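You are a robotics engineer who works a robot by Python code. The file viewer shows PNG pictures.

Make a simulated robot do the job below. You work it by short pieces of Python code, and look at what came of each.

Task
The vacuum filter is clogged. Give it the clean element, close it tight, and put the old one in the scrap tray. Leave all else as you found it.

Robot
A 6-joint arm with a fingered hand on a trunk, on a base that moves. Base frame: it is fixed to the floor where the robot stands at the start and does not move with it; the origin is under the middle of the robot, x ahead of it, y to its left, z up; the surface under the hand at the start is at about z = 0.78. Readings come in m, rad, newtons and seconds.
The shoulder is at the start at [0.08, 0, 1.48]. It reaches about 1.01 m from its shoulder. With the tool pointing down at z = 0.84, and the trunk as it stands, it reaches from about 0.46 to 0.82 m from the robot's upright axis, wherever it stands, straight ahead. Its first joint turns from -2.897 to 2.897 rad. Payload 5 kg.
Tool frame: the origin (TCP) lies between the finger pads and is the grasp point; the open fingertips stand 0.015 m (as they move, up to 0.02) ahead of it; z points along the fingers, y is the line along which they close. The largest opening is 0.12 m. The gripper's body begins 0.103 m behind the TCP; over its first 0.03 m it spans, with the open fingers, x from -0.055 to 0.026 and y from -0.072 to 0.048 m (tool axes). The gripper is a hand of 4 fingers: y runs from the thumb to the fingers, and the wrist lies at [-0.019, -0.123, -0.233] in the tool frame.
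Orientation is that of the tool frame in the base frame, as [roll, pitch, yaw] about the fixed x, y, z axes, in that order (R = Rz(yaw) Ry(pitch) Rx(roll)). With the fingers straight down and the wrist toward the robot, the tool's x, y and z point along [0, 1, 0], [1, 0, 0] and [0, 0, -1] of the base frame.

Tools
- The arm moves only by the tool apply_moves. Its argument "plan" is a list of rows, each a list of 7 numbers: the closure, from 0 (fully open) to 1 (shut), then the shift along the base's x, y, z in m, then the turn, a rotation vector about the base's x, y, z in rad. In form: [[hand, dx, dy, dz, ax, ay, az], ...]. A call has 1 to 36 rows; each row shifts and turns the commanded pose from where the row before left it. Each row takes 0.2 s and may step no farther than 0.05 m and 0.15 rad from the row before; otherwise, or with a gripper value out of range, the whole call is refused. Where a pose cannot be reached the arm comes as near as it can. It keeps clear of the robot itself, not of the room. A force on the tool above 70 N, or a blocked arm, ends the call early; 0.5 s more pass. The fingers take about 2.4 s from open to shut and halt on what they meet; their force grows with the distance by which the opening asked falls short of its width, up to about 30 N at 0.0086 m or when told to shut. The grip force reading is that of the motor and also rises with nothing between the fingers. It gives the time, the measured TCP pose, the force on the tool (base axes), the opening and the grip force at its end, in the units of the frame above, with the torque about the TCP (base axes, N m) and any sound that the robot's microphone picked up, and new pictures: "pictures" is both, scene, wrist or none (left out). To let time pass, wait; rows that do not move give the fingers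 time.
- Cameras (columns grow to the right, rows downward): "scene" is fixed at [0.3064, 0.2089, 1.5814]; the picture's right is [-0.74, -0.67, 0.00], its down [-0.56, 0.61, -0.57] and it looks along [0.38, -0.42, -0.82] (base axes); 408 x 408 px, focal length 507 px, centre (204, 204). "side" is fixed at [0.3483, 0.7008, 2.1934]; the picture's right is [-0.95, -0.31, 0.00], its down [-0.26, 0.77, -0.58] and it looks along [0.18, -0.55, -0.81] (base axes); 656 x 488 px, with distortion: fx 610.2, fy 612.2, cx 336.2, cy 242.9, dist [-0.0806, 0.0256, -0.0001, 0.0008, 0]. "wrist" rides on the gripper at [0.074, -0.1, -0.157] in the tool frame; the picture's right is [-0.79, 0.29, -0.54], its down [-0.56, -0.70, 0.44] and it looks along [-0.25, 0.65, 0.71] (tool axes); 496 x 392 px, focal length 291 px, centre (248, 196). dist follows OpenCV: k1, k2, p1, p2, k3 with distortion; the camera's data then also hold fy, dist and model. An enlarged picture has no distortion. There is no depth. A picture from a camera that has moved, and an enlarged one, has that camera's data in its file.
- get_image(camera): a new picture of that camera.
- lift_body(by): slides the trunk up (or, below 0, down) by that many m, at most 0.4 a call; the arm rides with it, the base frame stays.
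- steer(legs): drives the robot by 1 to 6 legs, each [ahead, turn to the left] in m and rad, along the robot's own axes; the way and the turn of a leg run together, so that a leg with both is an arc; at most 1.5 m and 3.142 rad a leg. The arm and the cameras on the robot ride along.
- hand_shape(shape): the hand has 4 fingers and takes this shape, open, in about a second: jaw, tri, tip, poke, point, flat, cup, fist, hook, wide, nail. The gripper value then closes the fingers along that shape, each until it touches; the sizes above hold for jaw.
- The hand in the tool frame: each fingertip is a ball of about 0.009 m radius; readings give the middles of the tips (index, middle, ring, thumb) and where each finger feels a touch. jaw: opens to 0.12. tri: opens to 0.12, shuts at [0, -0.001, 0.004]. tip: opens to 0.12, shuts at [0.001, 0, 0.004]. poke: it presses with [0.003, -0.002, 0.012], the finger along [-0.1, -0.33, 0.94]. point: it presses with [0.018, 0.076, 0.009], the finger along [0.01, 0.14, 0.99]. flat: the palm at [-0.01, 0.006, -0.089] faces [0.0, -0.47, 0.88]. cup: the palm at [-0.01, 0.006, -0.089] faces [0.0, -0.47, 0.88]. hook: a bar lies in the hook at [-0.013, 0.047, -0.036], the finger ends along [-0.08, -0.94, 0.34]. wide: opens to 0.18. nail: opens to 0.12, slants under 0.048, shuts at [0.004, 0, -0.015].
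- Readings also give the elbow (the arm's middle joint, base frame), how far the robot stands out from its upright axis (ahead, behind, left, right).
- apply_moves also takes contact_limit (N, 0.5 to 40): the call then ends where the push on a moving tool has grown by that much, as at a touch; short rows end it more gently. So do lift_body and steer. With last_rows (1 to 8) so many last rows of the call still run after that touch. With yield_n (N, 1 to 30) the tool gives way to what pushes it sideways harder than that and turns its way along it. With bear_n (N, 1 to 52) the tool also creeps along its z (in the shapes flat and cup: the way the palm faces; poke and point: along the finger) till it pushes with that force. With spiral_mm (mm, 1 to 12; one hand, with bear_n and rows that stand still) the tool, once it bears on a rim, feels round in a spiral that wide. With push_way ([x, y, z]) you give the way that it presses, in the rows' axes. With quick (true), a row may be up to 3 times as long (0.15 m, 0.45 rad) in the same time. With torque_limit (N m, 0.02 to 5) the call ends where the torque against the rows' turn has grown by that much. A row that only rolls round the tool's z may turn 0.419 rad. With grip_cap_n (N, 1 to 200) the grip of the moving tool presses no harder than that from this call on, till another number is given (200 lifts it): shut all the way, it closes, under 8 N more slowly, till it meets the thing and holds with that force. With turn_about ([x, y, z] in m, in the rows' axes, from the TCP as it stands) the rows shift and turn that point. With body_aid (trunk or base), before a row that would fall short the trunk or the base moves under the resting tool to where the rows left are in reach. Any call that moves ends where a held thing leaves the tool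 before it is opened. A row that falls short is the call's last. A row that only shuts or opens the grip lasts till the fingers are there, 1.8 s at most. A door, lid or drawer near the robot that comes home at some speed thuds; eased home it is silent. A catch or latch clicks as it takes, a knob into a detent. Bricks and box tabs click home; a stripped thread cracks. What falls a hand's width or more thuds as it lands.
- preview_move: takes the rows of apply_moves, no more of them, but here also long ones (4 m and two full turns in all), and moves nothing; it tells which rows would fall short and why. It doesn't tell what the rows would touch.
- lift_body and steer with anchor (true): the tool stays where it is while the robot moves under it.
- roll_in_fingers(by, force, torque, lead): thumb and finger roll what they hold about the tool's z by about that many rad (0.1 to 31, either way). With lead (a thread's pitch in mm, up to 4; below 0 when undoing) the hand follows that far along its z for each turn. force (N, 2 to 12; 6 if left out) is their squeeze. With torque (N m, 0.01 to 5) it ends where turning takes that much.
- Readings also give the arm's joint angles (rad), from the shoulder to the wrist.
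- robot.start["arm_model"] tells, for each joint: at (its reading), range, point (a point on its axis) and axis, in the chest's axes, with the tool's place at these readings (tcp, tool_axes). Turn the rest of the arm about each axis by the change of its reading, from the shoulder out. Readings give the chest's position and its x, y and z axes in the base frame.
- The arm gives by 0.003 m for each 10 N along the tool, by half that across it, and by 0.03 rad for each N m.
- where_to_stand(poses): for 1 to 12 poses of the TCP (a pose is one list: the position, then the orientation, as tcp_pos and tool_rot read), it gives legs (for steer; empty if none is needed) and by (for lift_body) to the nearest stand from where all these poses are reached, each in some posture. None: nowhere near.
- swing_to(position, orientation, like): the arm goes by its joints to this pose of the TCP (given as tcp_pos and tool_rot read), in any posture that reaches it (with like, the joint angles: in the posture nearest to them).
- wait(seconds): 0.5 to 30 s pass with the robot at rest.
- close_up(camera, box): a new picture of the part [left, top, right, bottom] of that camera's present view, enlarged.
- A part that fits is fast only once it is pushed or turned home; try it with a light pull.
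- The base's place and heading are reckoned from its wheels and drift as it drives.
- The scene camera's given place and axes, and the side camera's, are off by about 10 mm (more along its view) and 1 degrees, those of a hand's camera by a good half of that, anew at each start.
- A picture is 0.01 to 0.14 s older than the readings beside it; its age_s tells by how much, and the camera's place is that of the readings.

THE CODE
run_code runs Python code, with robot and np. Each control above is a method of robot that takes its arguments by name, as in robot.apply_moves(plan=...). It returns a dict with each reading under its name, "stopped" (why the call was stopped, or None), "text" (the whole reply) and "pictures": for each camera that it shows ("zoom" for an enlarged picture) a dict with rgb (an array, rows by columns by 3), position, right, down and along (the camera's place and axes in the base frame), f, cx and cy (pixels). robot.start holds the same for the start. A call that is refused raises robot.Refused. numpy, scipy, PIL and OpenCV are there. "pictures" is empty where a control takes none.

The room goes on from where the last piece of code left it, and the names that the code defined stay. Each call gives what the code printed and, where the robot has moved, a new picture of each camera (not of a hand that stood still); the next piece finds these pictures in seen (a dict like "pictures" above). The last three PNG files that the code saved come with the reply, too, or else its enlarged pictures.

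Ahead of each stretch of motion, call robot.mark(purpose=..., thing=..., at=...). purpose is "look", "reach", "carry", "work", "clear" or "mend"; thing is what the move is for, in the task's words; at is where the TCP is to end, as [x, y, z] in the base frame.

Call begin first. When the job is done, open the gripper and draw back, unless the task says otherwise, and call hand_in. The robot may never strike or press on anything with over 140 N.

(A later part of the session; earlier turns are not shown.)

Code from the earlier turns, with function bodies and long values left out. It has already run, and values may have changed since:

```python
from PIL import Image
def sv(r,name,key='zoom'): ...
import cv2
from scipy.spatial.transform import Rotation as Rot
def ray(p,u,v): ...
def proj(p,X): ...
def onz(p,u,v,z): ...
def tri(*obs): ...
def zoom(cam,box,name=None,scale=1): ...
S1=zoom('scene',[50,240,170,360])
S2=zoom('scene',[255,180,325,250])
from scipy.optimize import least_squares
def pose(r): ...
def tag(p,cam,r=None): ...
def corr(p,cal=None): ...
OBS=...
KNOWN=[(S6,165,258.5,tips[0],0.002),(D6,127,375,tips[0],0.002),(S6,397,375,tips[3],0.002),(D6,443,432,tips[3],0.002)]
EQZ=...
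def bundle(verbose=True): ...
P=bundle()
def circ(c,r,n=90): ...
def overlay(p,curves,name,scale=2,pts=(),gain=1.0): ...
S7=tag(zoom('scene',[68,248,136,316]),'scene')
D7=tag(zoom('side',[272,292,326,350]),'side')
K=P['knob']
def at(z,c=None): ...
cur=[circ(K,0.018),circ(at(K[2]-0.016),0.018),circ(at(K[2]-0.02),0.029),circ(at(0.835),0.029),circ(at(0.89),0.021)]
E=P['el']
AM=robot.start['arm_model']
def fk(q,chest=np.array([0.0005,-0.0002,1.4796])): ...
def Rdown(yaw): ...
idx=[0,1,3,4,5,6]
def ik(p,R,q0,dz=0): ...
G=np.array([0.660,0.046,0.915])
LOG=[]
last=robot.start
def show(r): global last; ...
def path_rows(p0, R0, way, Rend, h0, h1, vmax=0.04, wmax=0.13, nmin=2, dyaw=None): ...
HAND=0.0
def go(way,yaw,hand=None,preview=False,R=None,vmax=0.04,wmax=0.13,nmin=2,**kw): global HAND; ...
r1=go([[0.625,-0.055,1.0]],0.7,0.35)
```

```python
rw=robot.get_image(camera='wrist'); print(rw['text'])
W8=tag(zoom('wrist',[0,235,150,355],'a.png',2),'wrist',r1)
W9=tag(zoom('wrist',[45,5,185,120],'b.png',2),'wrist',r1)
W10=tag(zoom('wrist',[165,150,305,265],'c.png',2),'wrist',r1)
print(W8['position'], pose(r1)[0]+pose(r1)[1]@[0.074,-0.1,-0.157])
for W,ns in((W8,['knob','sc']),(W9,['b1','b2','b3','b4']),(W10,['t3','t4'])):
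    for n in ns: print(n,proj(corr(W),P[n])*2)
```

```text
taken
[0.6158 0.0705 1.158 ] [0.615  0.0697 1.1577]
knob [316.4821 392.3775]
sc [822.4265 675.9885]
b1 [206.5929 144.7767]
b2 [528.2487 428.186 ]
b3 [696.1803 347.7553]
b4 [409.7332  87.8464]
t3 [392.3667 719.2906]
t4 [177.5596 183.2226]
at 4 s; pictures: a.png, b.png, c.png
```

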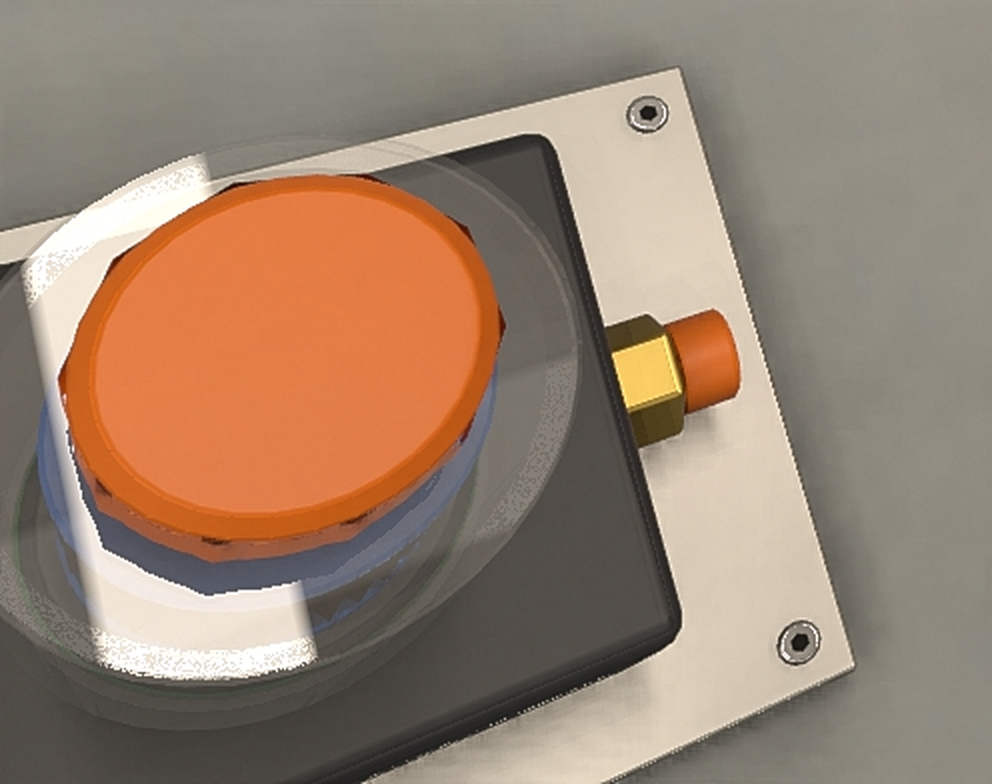

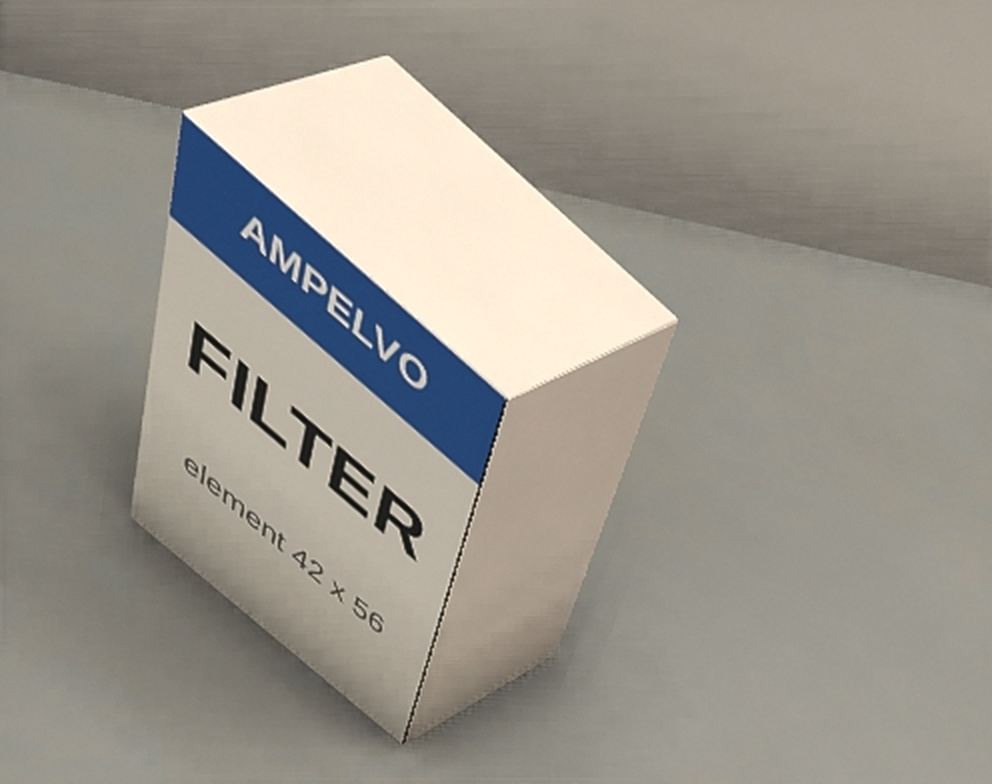

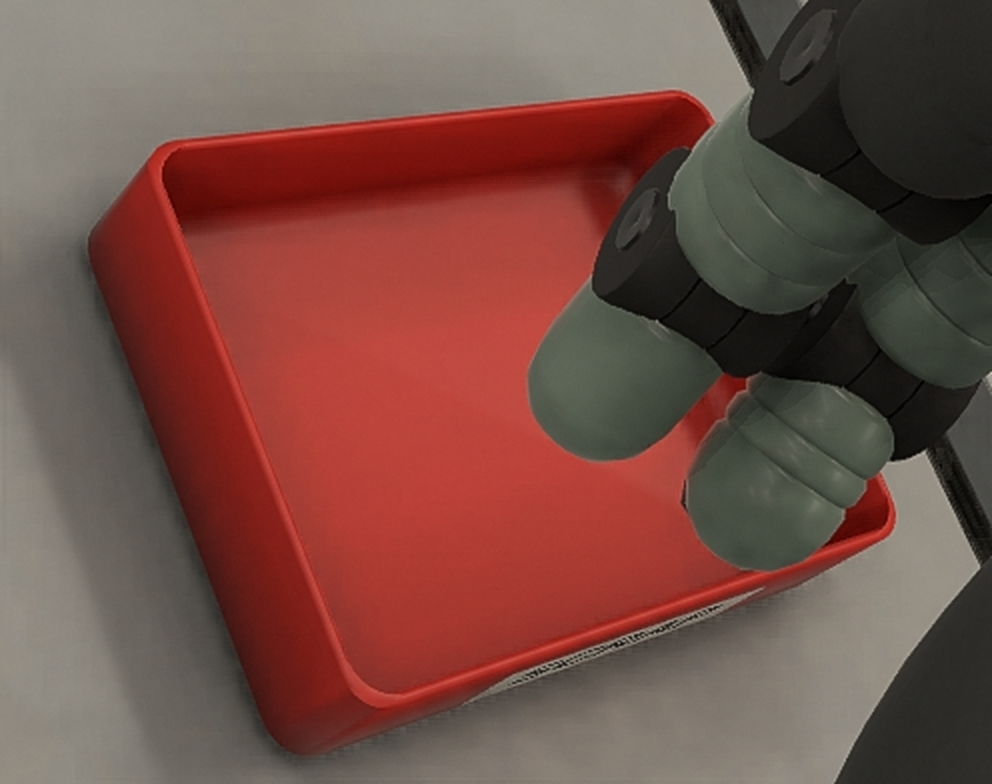

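```python
def tipsW(r):
    p,R=pose(r); return p+np.array(r['fingertips'])@R.T
OBS['knob'].append((W8,144,175.5)); OBS['sc'].append((W8,399.5,321))
OBS['sd']=[(S1,248,68),(W8,323.5,56.5)]; EQZ.append(('sa','sd',0))
OBS['b1'].append((W9,91.5,55.5));OBS['b2'].append((W9,253.5,200));OBS['b3'].append((W9,339,160.5));OBS['b4'].append((W9,194,27.5))
OBS['t3'].append((W10,184,348));OBS['t4'].append((W10,80,76));OBS['t1'].append((W10,343,48));OBS['t2'].append((W10,445,263))
t1=tipsW(r1); print(proj(corr(W10),t1)*2)
KNOWN+= [(W10,302.5,192.5,t1[0],0.001),(W10,382.5,247.5,t1[1],0.001)]
P=bundle()
print(proj(corr(W10),t1)*2)
D8=tag(zoom('side',[275,230,375,305]),'side')
overlay(D8,[],'a.png',2,pts=t1)
K=P['knob']
overlay(W8,[circ(K,0.018),circ(K,0.0155),circ(at(K[2]-0.014),0.018),circ(at(K[2]-0.018),0.029)],'b.png',2)
```

```text
[[ 625.1214  388.4397]
 [ 777.3872  503.868 ]
 [1408.418   863.9387]
 [ 420.795  1282.4587]]
rms 0.7137124217730814 5.077895635308453
{'scene': array([ 0.0012, -0.0034, -0.0013, -0.0171, -0.011 ,  0.0009]), 'side': array([-0.002 ,  0.0102, -0.0014, -0.0022, -0.0062, -0.0086]), 'wrist': array([ 0.0008,  0.0068,  0.0036, -0.0013, -0.0144,  0.0011])}
knob [0.6649 0.0441 0.9186] [0.0011 0.0016 0.0031]
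sa [0.7144 0.1084 0.7902] [0.0016 0.0016 0.0026]
sb [0.6208 0.112  0.7902] [0.0015 0.0018 0.0026]
sc [ 0.6157 -0.0223  0.7902] [0.0012 0.0016 0.0026]
el [ 0.5393 -0.2856  0.8368] [0.001  0.0014 0.0019]
lTL [ 0.6524 -0.1952  0.8119] [0.0009 0.0012 0.0019]
lBL [ 0.6527 -0.1955  0.7889] [0.0009 0.0012 0.002 ]
lTR [ 0.6496 -0.2754  0.8119] [0.0008 0.0012 0.002 ]
lBR [ 0.65   -0.2758  0.7888] [0.0009 0.0012 0.002 ]
t1 [ 0.775  -0.3214  0.8205] [0.0008 0.001  0.0021]
t2 [ 0.6533 -0.3176  0.8207] [0.0008 0.0011 0.002 ]
t3 [ 0.6579 -0.1537  0.8207] [0.0009 0.0013 0.0021]
t4 [ 0.7798 -0.1581  0.8208] [0.0009 0.0011 0.0022]
c1 [ 0.4704 -0.3812  0.7806] [0.0013 0.0016 0.002 ]
c2 [ 0.4687 -0.4237  0.7803] [0.0013 0.0019 0.0029]
b1 [ 0.9725 -0.052   0.8798] [0.0018 0.0013 0.0027]
b2 [ 0.9141 -0.0896  0.8795] [0.0016 0.0014 0.0028]
b3 [ 0.9407 -0.1311  0.8799] [0.0016 0.0014 0.0028]
b4 [ 0.9992 -0.0938  0.88  ] [0.0018 0.0013 0.0028]
sd [ 0.7098 -0.0259  0.7903] [0.0013 0.0014 0.0027]
[[ 610.2419  380.1848]
 [ 763.5822  496.5682]
 [1402.5983  860.5243]
 [ 404.2383 1285.0486]]
at 4 s; pictures: a.png, b.png
```

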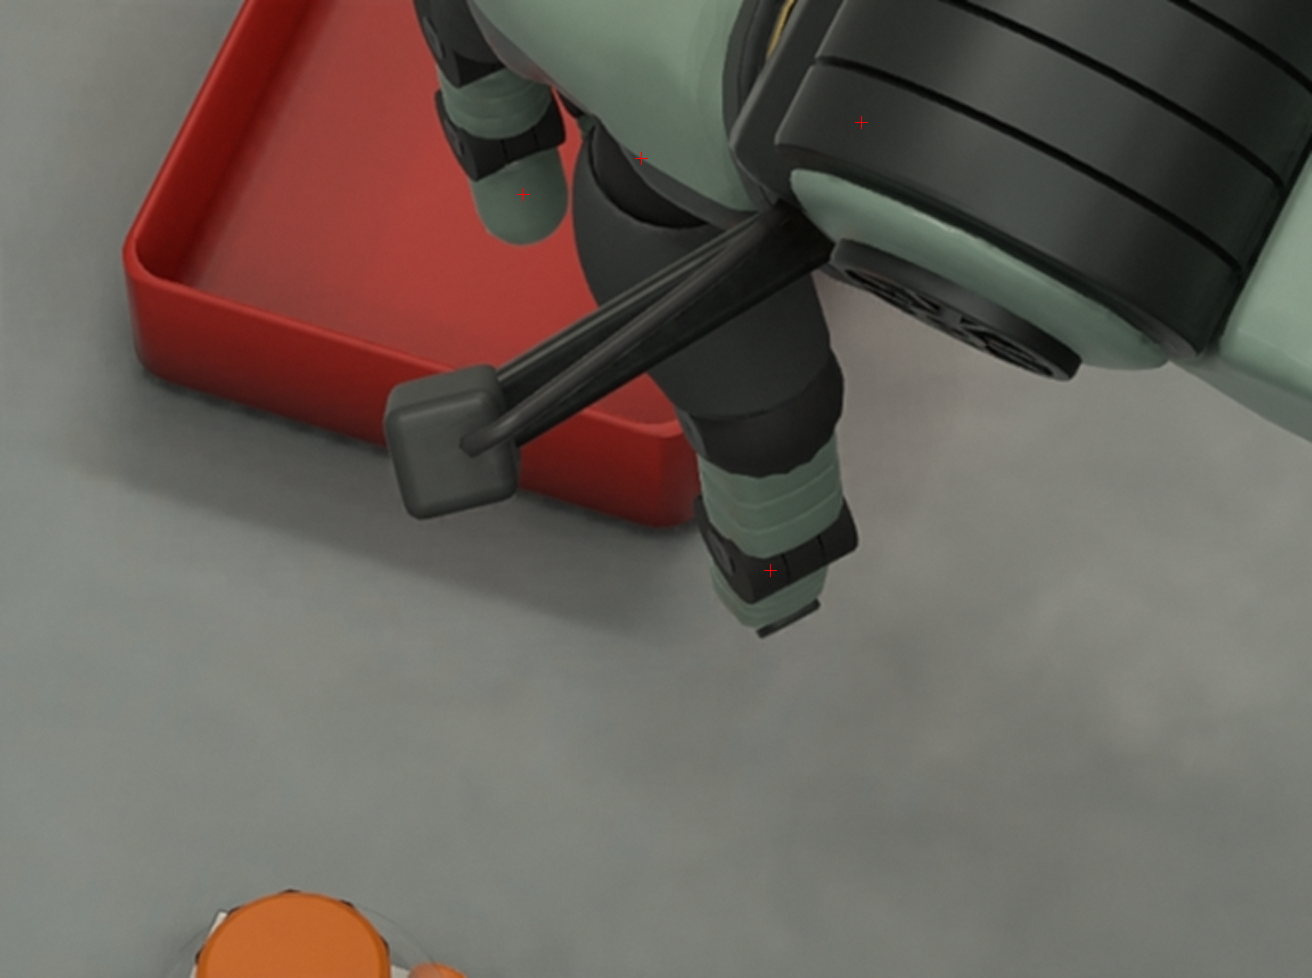

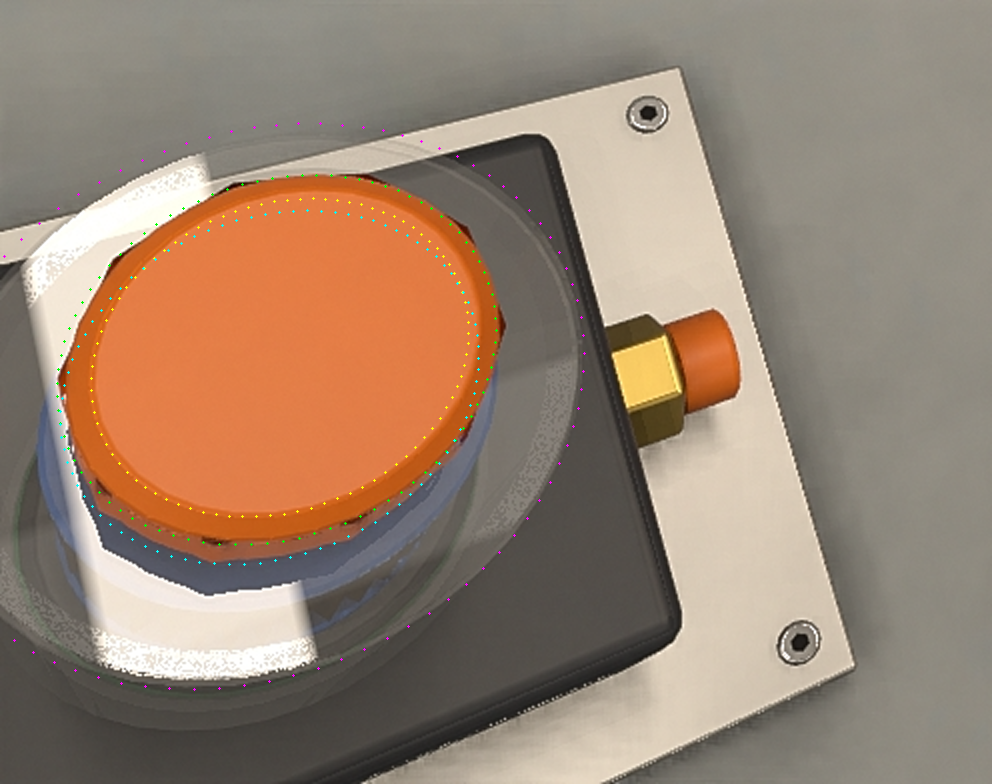

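```python
robot.mark(purpose='reach',thing='knob of the filter bowl',at=[0.665,0.044,0.915])
go([[0.655,0.025,0.975],[0.665,0.044,0.945]],-0.15,0.5,preview=True)
r2=go([[0.655,0.025,0.975],[0.665,0.044,0.945]],-0.15,0.5)
W11=tag(zoom('wrist',[150,200,330,350]),'wrist',r2)
overlay(W11,[circ(K,0.018),circ(K,0.0155),circ(at(K[2]-0.014),0.018),circ(at(K[2]-0.018),0.029)],'b.png',2,pts=tipsW(r2))
```

```text
8 every row is in reach
fingertips at the last pose, as now bent (base frame): [[0.672, -0.004, 0.939], [0.649, -0.001, 0.939], [0.636, 0.056, 1.011], [0.675, 0.09, 0.941]]
{'clock': 5.7, 'stopped': None, 'tcp_pos': [0.6682, 0.0451, 0.946], 'tool_rot': [-3.139, -0.002, -0.146], 'force': [0.1, 0.4, 0.0], 'ft_torque': [0.03, 0.04, 0.02], 'finger_gap': 0.0579, 'grasp_force': 0.1}
    fingertips: [[0.0118, 0.0373, 0.0051], [-0.01, 0.0383, 0.0044], [-0.0333, -0.008, -0.0652], [-0.0001, -0.0384, 0.0025]] | joint angles: [-0.279, 0.62, 0.0, 1.087, -0.625, -1.932, 1.834] | joints allow a turn about the tool's z of: [0.698, -4.014]
at 6 s; pictures: scene, wrist, side, b.png
```

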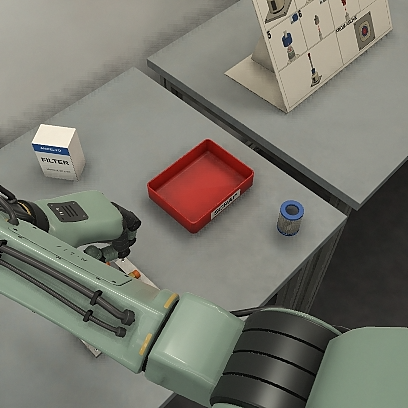

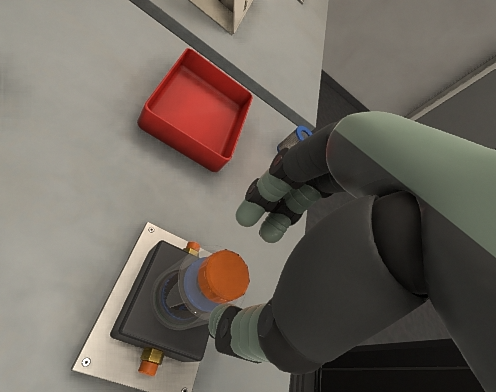

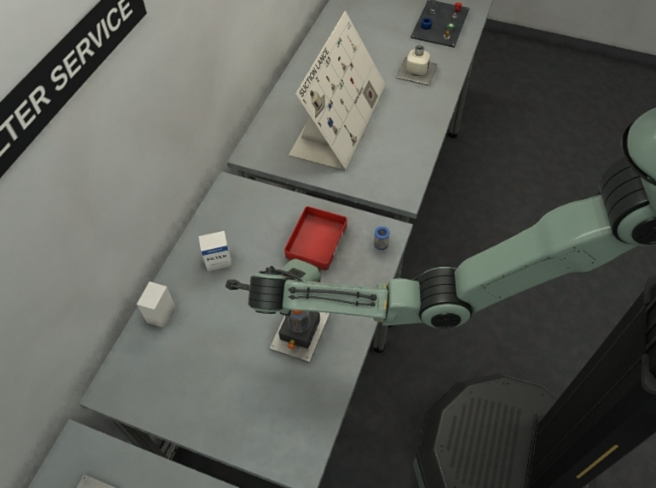

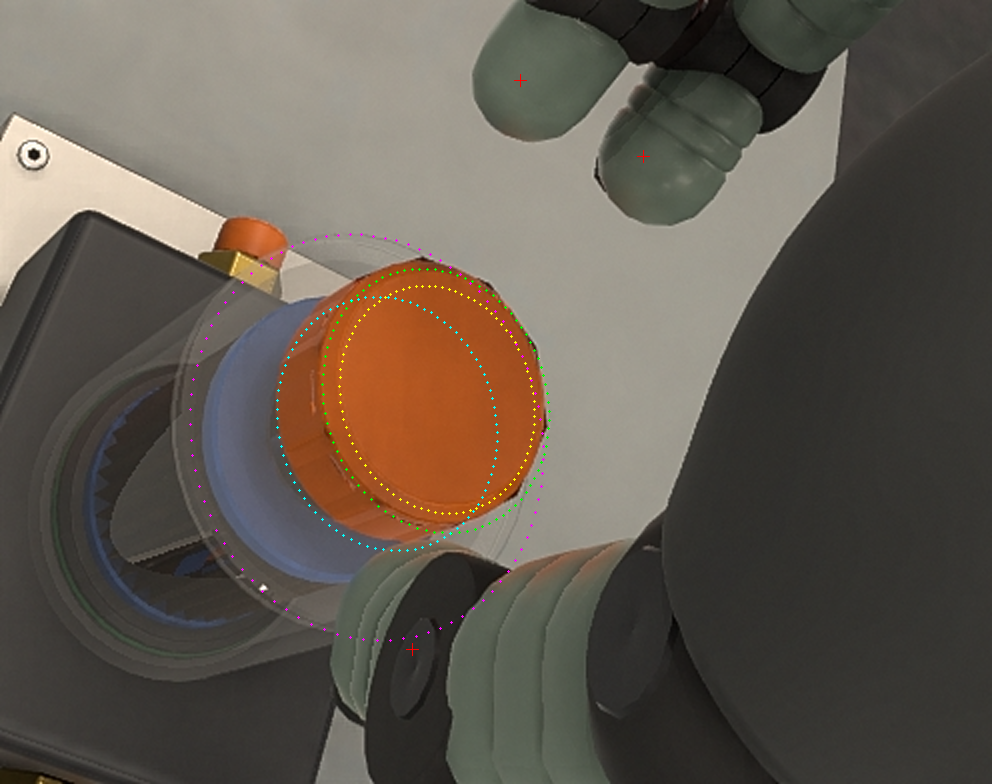

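```python
W12=tag(zoom('wrist',[65,290,205,392],'a.png',2),'wrist',r2)
W13=tag(zoom('wrist',[185,235,270,315],'b.png',2),'wrist',r2)
W14=tag(zoom('wrist',[115,40,285,180],'c.png',2),'wrist',r2)
for W,ns in((W12,['sa','sb']),(W13,['knob']),(W14,['t1','t2','t3','t4'])):
    for n in ns: print(n,proj(corr(W),P[n])*2)
```

```text
sa [150.3617 578.8529]
sb [846.2409 788.9518]
knob [513.917  398.9556]
t1 [432.944   49.8194]
t2 [779.4522 306.5156]
t3 [653.0852 670.0978]
t4 [195.8956 379.9738]
at 6 s; pictures: a.png, b.png, c.png
```

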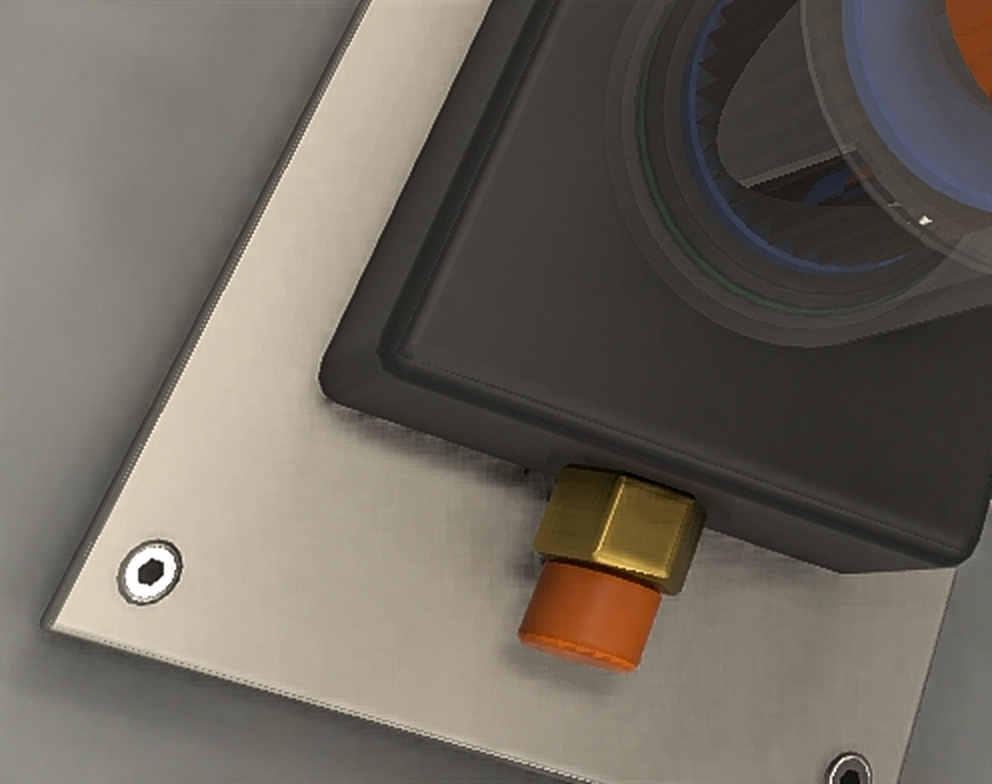

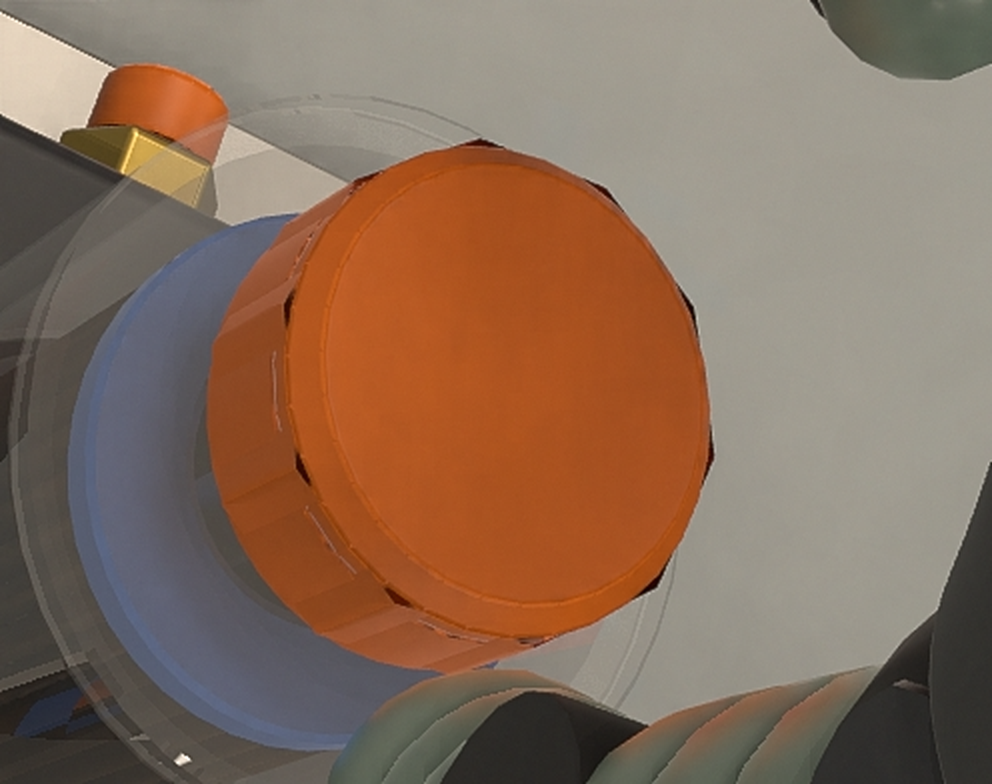

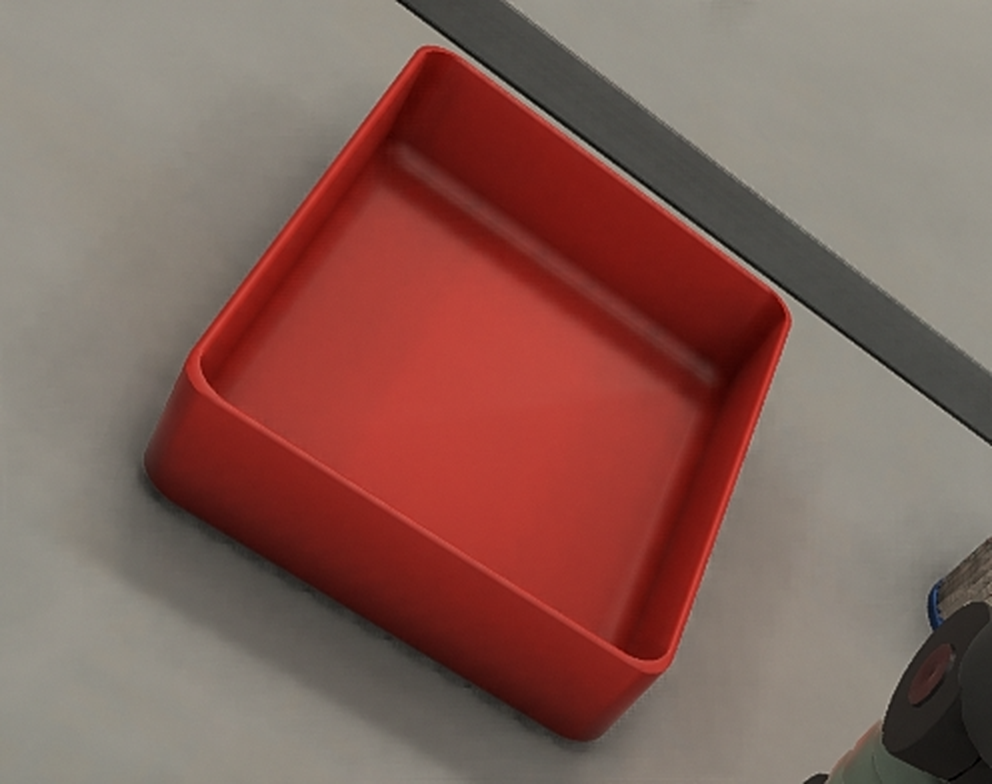

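```python
def cen(p,u,v,X,r):
    q=corr(p); uv=proj(q,circ(X,r,360)); c=(uv.max(0)+uv.min(0))/2
    o=proj(q,X)-c; return (p,u+o[0],v+o[1])
OBS['knob']=[cen(S7,175/2+2,207/2,K,0.016),cen(D7,313.5,213/2,K,0.016),cen(W8,143.2,175.8,K,0.016),cen(W13,257.2,191.5,K,0.016)]
OBS['knob'][0]=cen(S7,(222+484)/4,(94+320)/4,K,0.016)
OBS['sa'].append((W12,75.2,285.7)); OBS['sb'].append((W12,424.5,390.5)); OBS['sd'].append((W11,16.7,77.2))
OBS['t1'].append((W14,215,24));OBS['t2'].append((W14,391,152));OBS['t3'].append((W14,329,332));OBS['t4'].append((W14,97.5,186))
t2=tipsW(r2)
KNOWN+=[(W11,266,41,t2[0],0.001),(W11,331,82,t2[1],0.001),(D8,261.5,100,t1[0],0.001)]
P=bundle(); K=P['knob']
print((P['sa']+P['sb']+P['sc']+P['sd'])/4)
cur=[circ(K,0.016),circ(at(K[2]-0.014),0.018),circ(at(K[2]-0.017),0.029),circ(at(K[2]-0.088),0.029),circ(at(K[2]-0.029),0.021)]
overlay(W11,cur,'a.png',2,gain=1.3);overlay(W13,cur,'b.png',2,gain=1.3);overlay(S7,cur,'c.png',2,gain=1.3)
```

```text
rms 0.7343040427806424 4.9002659863924904
{'scene': array([ 0.0011, -0.0043, -0.004 , -0.0186, -0.0112,  0.0024]), 'side': array([-0.0015,  0.0052, -0.0008, -0.0003, -0.0046, -0.0064]), 'wrist': array([ 0.0007,  0.0074,  0.0053, -0.0018, -0.0167,  0.0003])}
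knob [0.6649 0.0424 0.9187] [0.0006 0.0007 0.0014]
sa [0.7139 0.1071 0.7895] [0.0008 0.0007 0.0015]
sb [0.6202 0.1104 0.7895] [0.0009 0.0008 0.0015]
sc [ 0.6156 -0.0235  0.7895] [0.0007 0.0008 0.0016]
el [ 0.5396 -0.2864  0.8364] [0.0007 0.0008 0.0017]
lTL [ 0.6525 -0.1962  0.811 ] [0.0006 0.0006 0.0015]
lBL [ 0.6528 -0.1965  0.7881] [0.0006 0.0006 0.0015]
lTR [ 0.6498 -0.2762  0.811 ] [0.0006 0.0006 0.0015]
lBR [ 0.6503 -0.2767  0.788 ] [0.0007 0.0007 0.0016]
t1 [ 0.7752 -0.3218  0.8197] [0.0006 0.0006 0.0016]
t2 [ 0.6533 -0.3182  0.8202] [0.0006 0.0006 0.0016]
t3 [ 0.6577 -0.1547  0.8204] [0.0006 0.0008 0.0016]
t4 [ 0.7799 -0.1591  0.8198] [0.0005 0.0006 0.0016]
c1 [ 0.4711 -0.382   0.7802] [0.0008 0.001  0.0018]
c2 [ 0.4694 -0.4242  0.7803] [0.0009 0.0014 0.0027]
b1 [ 0.9725 -0.0528  0.878 ] [0.0014 0.0008 0.002 ]
b2 [ 0.9142 -0.0905  0.8777] [0.0013 0.0009 0.0021]
b3 [ 0.9409 -0.1319  0.8781] [0.0013 0.001  0.0021]
b4 [ 0.9993 -0.0945  0.8782] [0.0015 0.0009 0.0021]
sd [ 0.7094 -0.0268  0.7896] [0.0006 0.0006 0.0015]
[0.6648 0.0418 0.7895]
at 6 s; pictures: a.png, b.png, c.png
```

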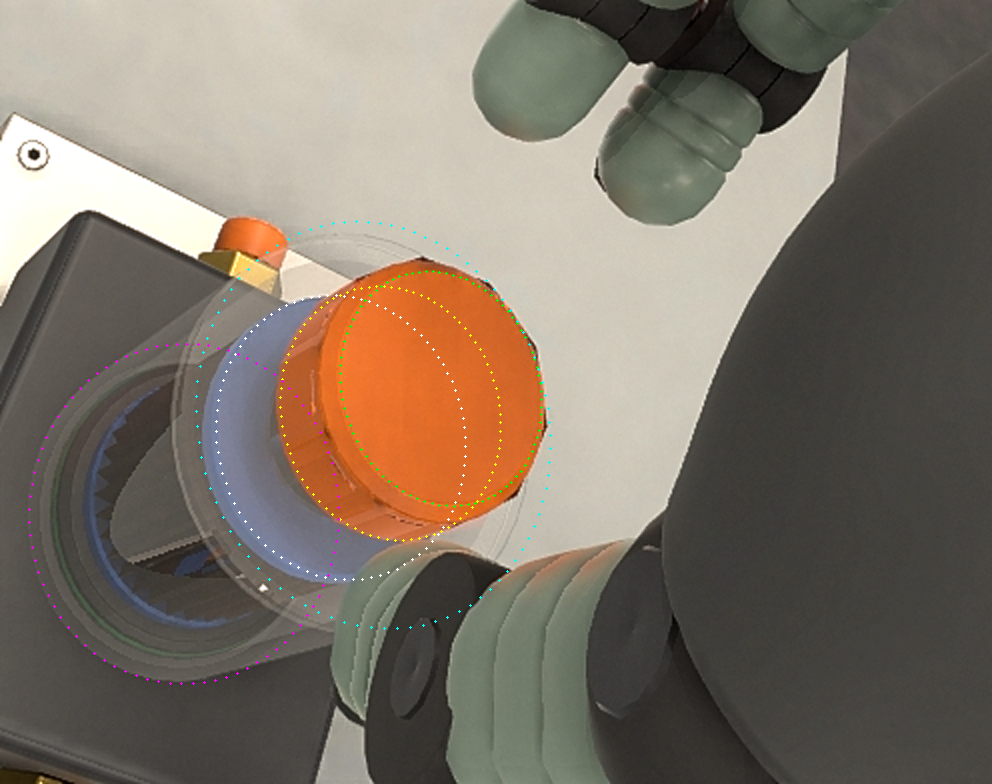

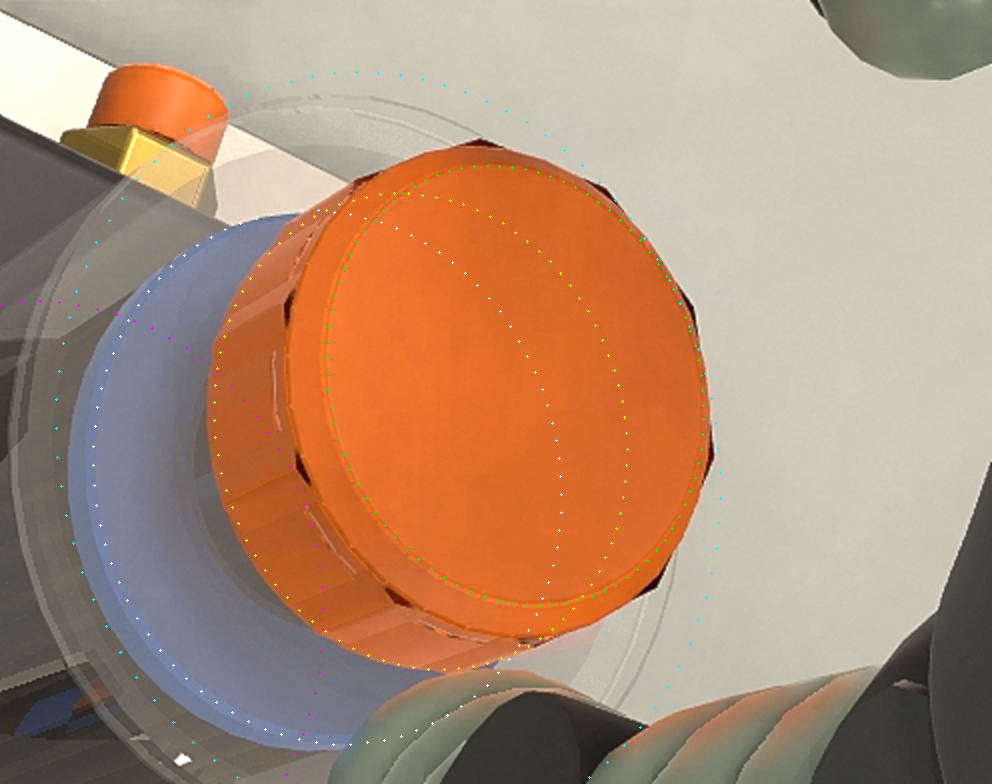

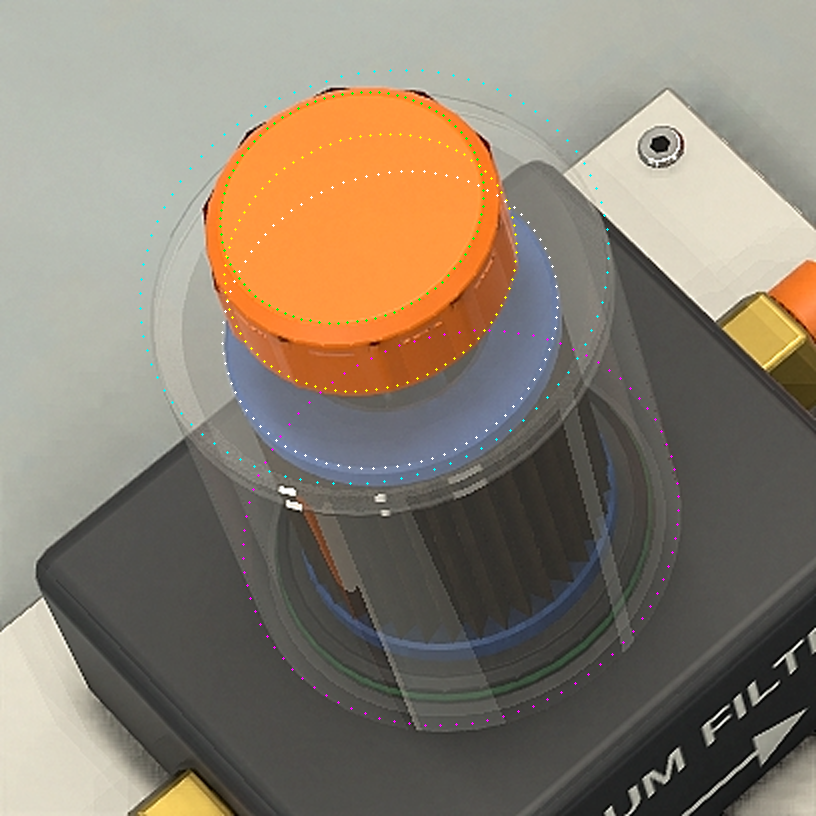

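```python
AX=np.array([0.6649,0.0422])
robot.mark(purpose='reach',thing='knob of the filter bowl',at=[0.665,0.042,0.9165])
p0,R0=pose(last)
rows=path_rows(p0,R0,[[AX[0],AX[1]+0.0005,0.933],[AX[0],AX[1]+0.0005,0.916]],Rdown(-0.15),0.5,0.56,vmax=0.012)
rows+=[[1.0,0,0,0,0,0,0],[1.0,0,0,0,0,0,0],[1.0,0,0,0,0,0,0]]
r3=show(robot.apply_moves(plan=rows)); HAND=1.0
W=tag(zoom('wrist',[150,170,330,330]),'wrist',r3)
overlay(W,cur[:2],'a.png',2,gain=1.2,pts=tipsW(r3))
```

```text
{'clock': 8.6, 'stopped': None, 'tcp_pos': [0.6641, 0.0425, 0.9145], 'tool_rot': [-3.137, 0.001, -0.153], 'force': [-0.4, 1.0, -0.6], 'ft_torque': [-0.01, -0.03, -0.05], 'finger_gap': 0.028, 'grasp_force': 21.4}
    mean force: [-0.29, 0.09, 0.06] | fingertips: [[0.0108, 0.0213, 0.0048], [-0.0121, 0.0195, 0.0035], [-0.0336, -0.0073, -0.0722], [0.0005, -0.025, 0.0031]] | touch: [[0.0092, 0.0155, 0.0053], [-0.0086, 0.0142, 0.0043], -, [0.0002, -0.0181, 0.0025]] | joint angles: [-0.278, 0.611, 0.0, 1.014, -0.606, -1.868, 1.89] | joints allow a turn about the tool's z of: [0.524, -3.84]
at 9 s; pictures: scene, wrist, side, a.png
```

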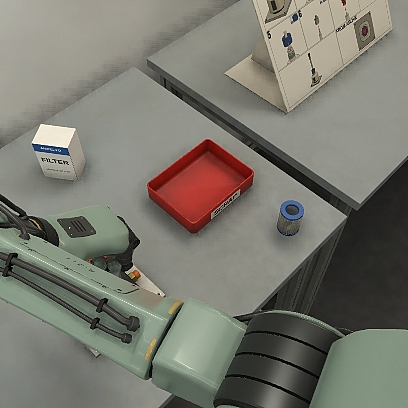

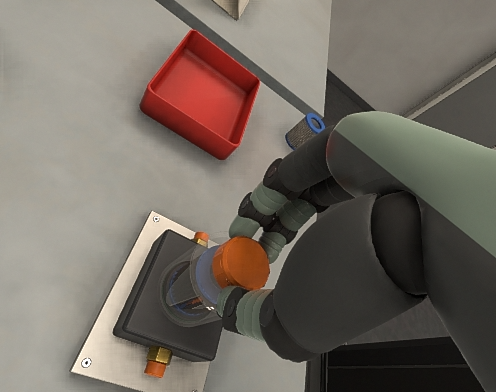

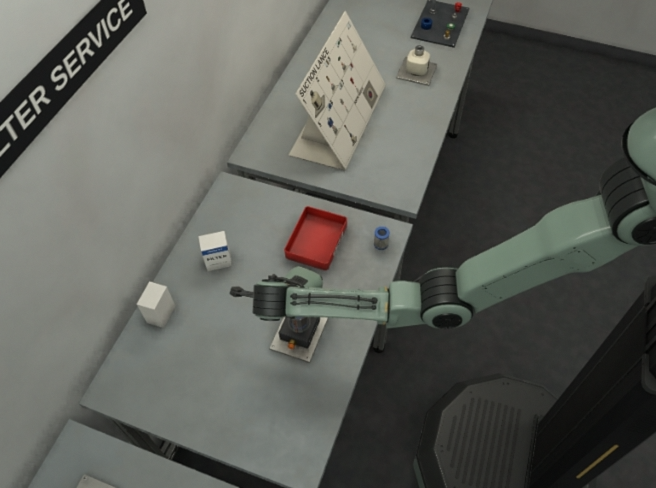

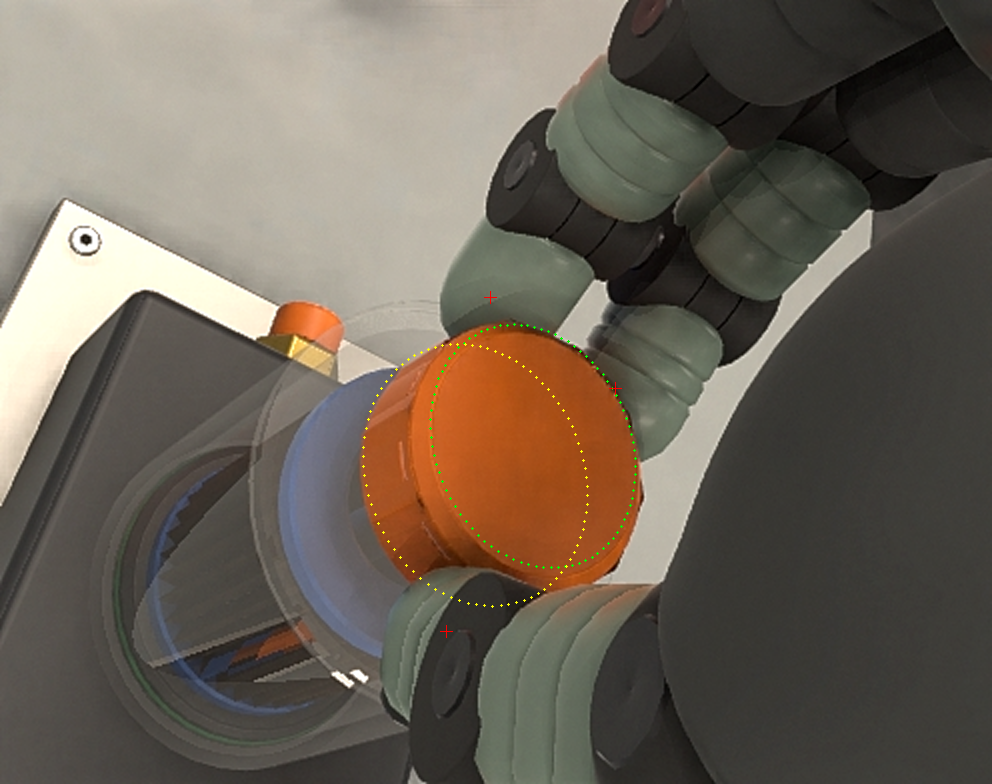

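```python
robot.mark(purpose='work',thing='unscrew the filter bowl',at=[0.665,0.042,0.916])
rows=[[1.0,0,0,0,0,0,a] for a in (0.05,0.08,0.1,0.12,0.13,0.12)]
r4=show(robot.apply_moves(plan=rows,torque_limit=1.6))
W=tag(zoom('wrist',[130,170,330,350]),'wrist',r4)
overlay(W,cur[:2],'a.png',2,gain=1.2)
Dd=tag(zoom('side',[255,280,345,370],'b.png'),'side')
```

```text
{'clock': 10.2, 'stopped': None, 'tcp_pos': [0.6655, 0.0416, 0.9151], 'tool_rot': [-3.141, 0.008, 0.451], 'force': [0.5, 1.9, -0.2], 'ft_torque': [0.02, -0.06, -0.03], 'finger_gap': 0.0245, 'grasp_force': 29.7}
    fingertips: [[0.0117, 0.0219, 0.0049], [-0.0121, 0.0195, 0.0035], [-0.0337, -0.0051, -0.0783], [0.0005, -0.025, 0.0031]] | touch: [[0.0104, 0.0161, 0.0042], [-0.0078, 0.0129, 0.0035], -, [0.0008, -0.0183, 0.0036]] | joint angles: [-0.272, 0.398, 0.0, 1.372, -0.637, -1.63, 1.307] | joints allow a turn about the tool's z of: [1.222, -3.316]
at 10 s; pictures: scene, wrist, side, a.png, b.png
```

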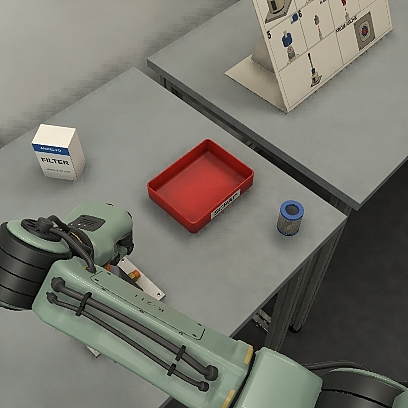

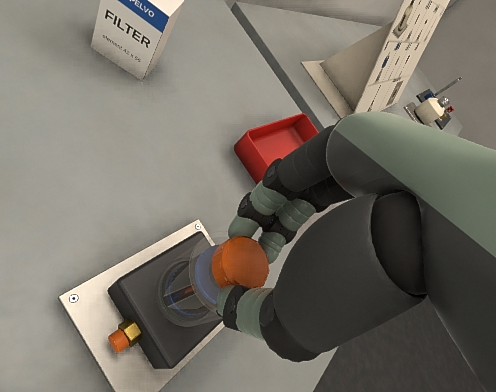

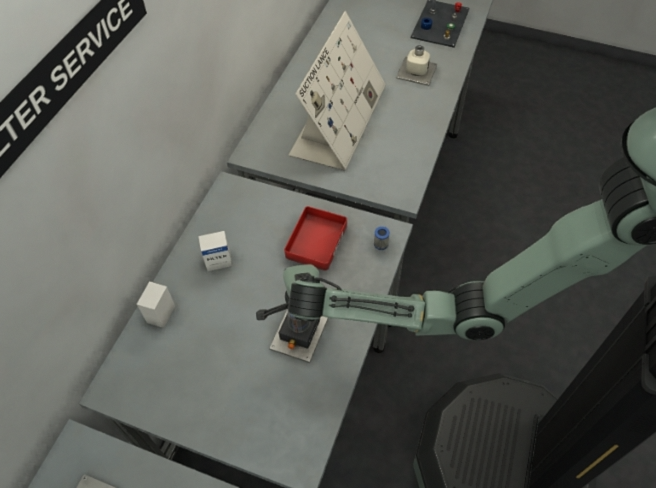

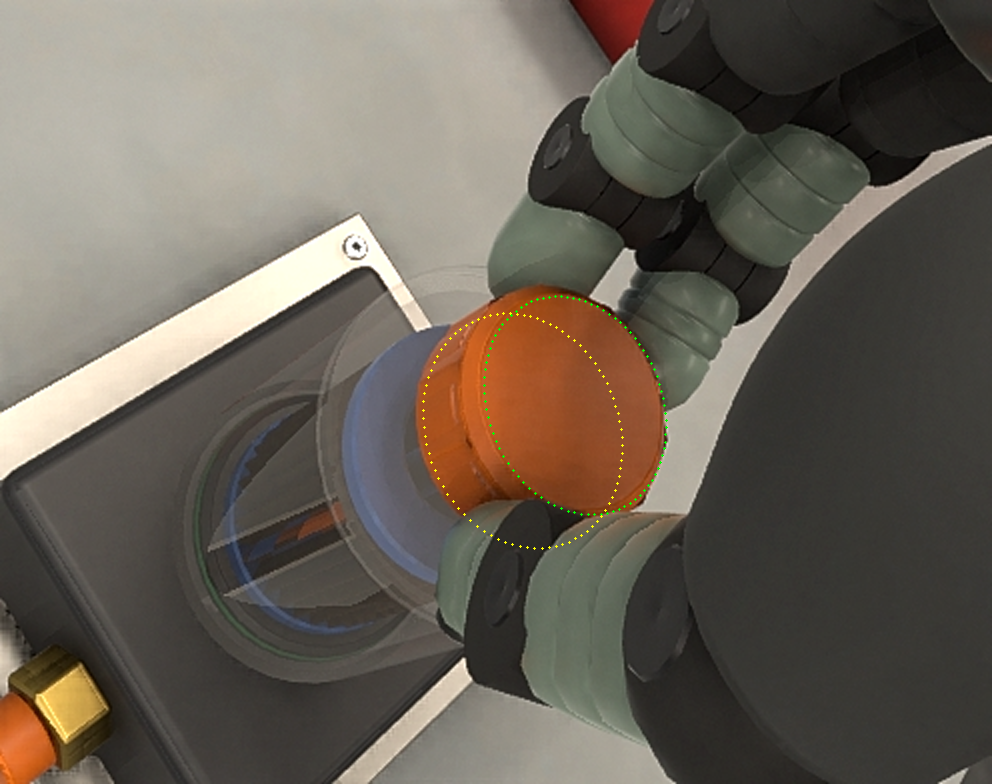

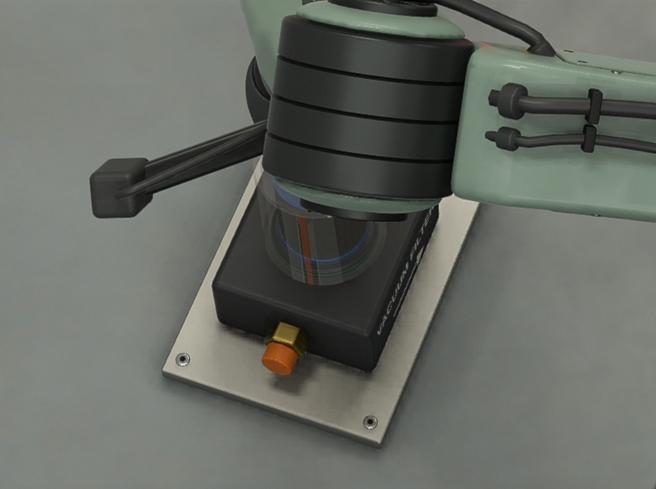

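```python
def roll_rows(total,h0,h1=None,dz=0.0,top=0.28,ramp=(0.07,0.14),dxy=(0,0)):
    h1=h0 if h1 is None else h1
    s=np.sign(total); mid=abs(total)-2*sum(ramp)-0.4; n=int(np.ceil(mid/top))
    A=list(ramp)+[0.2]+[mid/n]*n+[0.2]+list(ramp[::-1])
    rows=[[h1,0,0,0,0,0,float(s*a)] for a in A]
    for i in (-2,-1): rows[i][3]=dz/2; rows[i][1]=dxy[0]/2; rows[i][2]=dxy[1]/2
    return rows
rows=roll_rows(3.0,1.0,dz=0.003)+[[1.0,0,0,0,0,0,0]]*2
print(robot.preview_move(plan=rows)['text'])
r5=show(robot.apply_moves(plan=rows,torque_limit=1.0))
S=tag(zoom('scene',[50,220,170,340]),'scene'); overlay(S,cur,'a.png',2,gain=1.3)
W=tag(zoom('wrist',[130,170,330,350]),'wrist',r5); overlay(W,cur,'b.png',2,gain=1.3)
```

```text
every row is in reach
fingertips at the last pose, as now bent (base frame): [[0.646, 0.059, 0.913], [0.67, 0.063, 0.914], [0.697, 0.047, 0.996], [0.672, 0.018, 0.915]]
{'clock': 13.7, 'stopped': None, 'tcp_pos': [0.668, 0.0437, 0.9163], 'tool_rot': [3.141, 0.015, -2.837], 'force': [10.0, 5.4, -4.5], 'ft_torque': [0.07, 0.0, -0.03], 'finger_gap': 0.0246, 'grasp_force': 30.3}
    mean force: [9.19, 4.9, -4.09] | fingertips: [[0.0112, 0.0221, 0.0049], [-0.0122, 0.0199, 0.0036], [-0.0337, -0.0051, -0.0783], [-0.0013, -0.0246, 0.003]] | touch: [[0.009, 0.0172, 0.0055], [-0.0081, 0.0146, 0.0041], -, [-0.0002, -0.0183, 0.0026]] | joint angles: [0.108, 0.749, 0.0, 0.766, 0.602, -1.758, -1.951] | joints allow a turn about the tool's z of: [4.189, -0.349]
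at 14 s; pictures: scene, wrist, side, a.png, b.png
```

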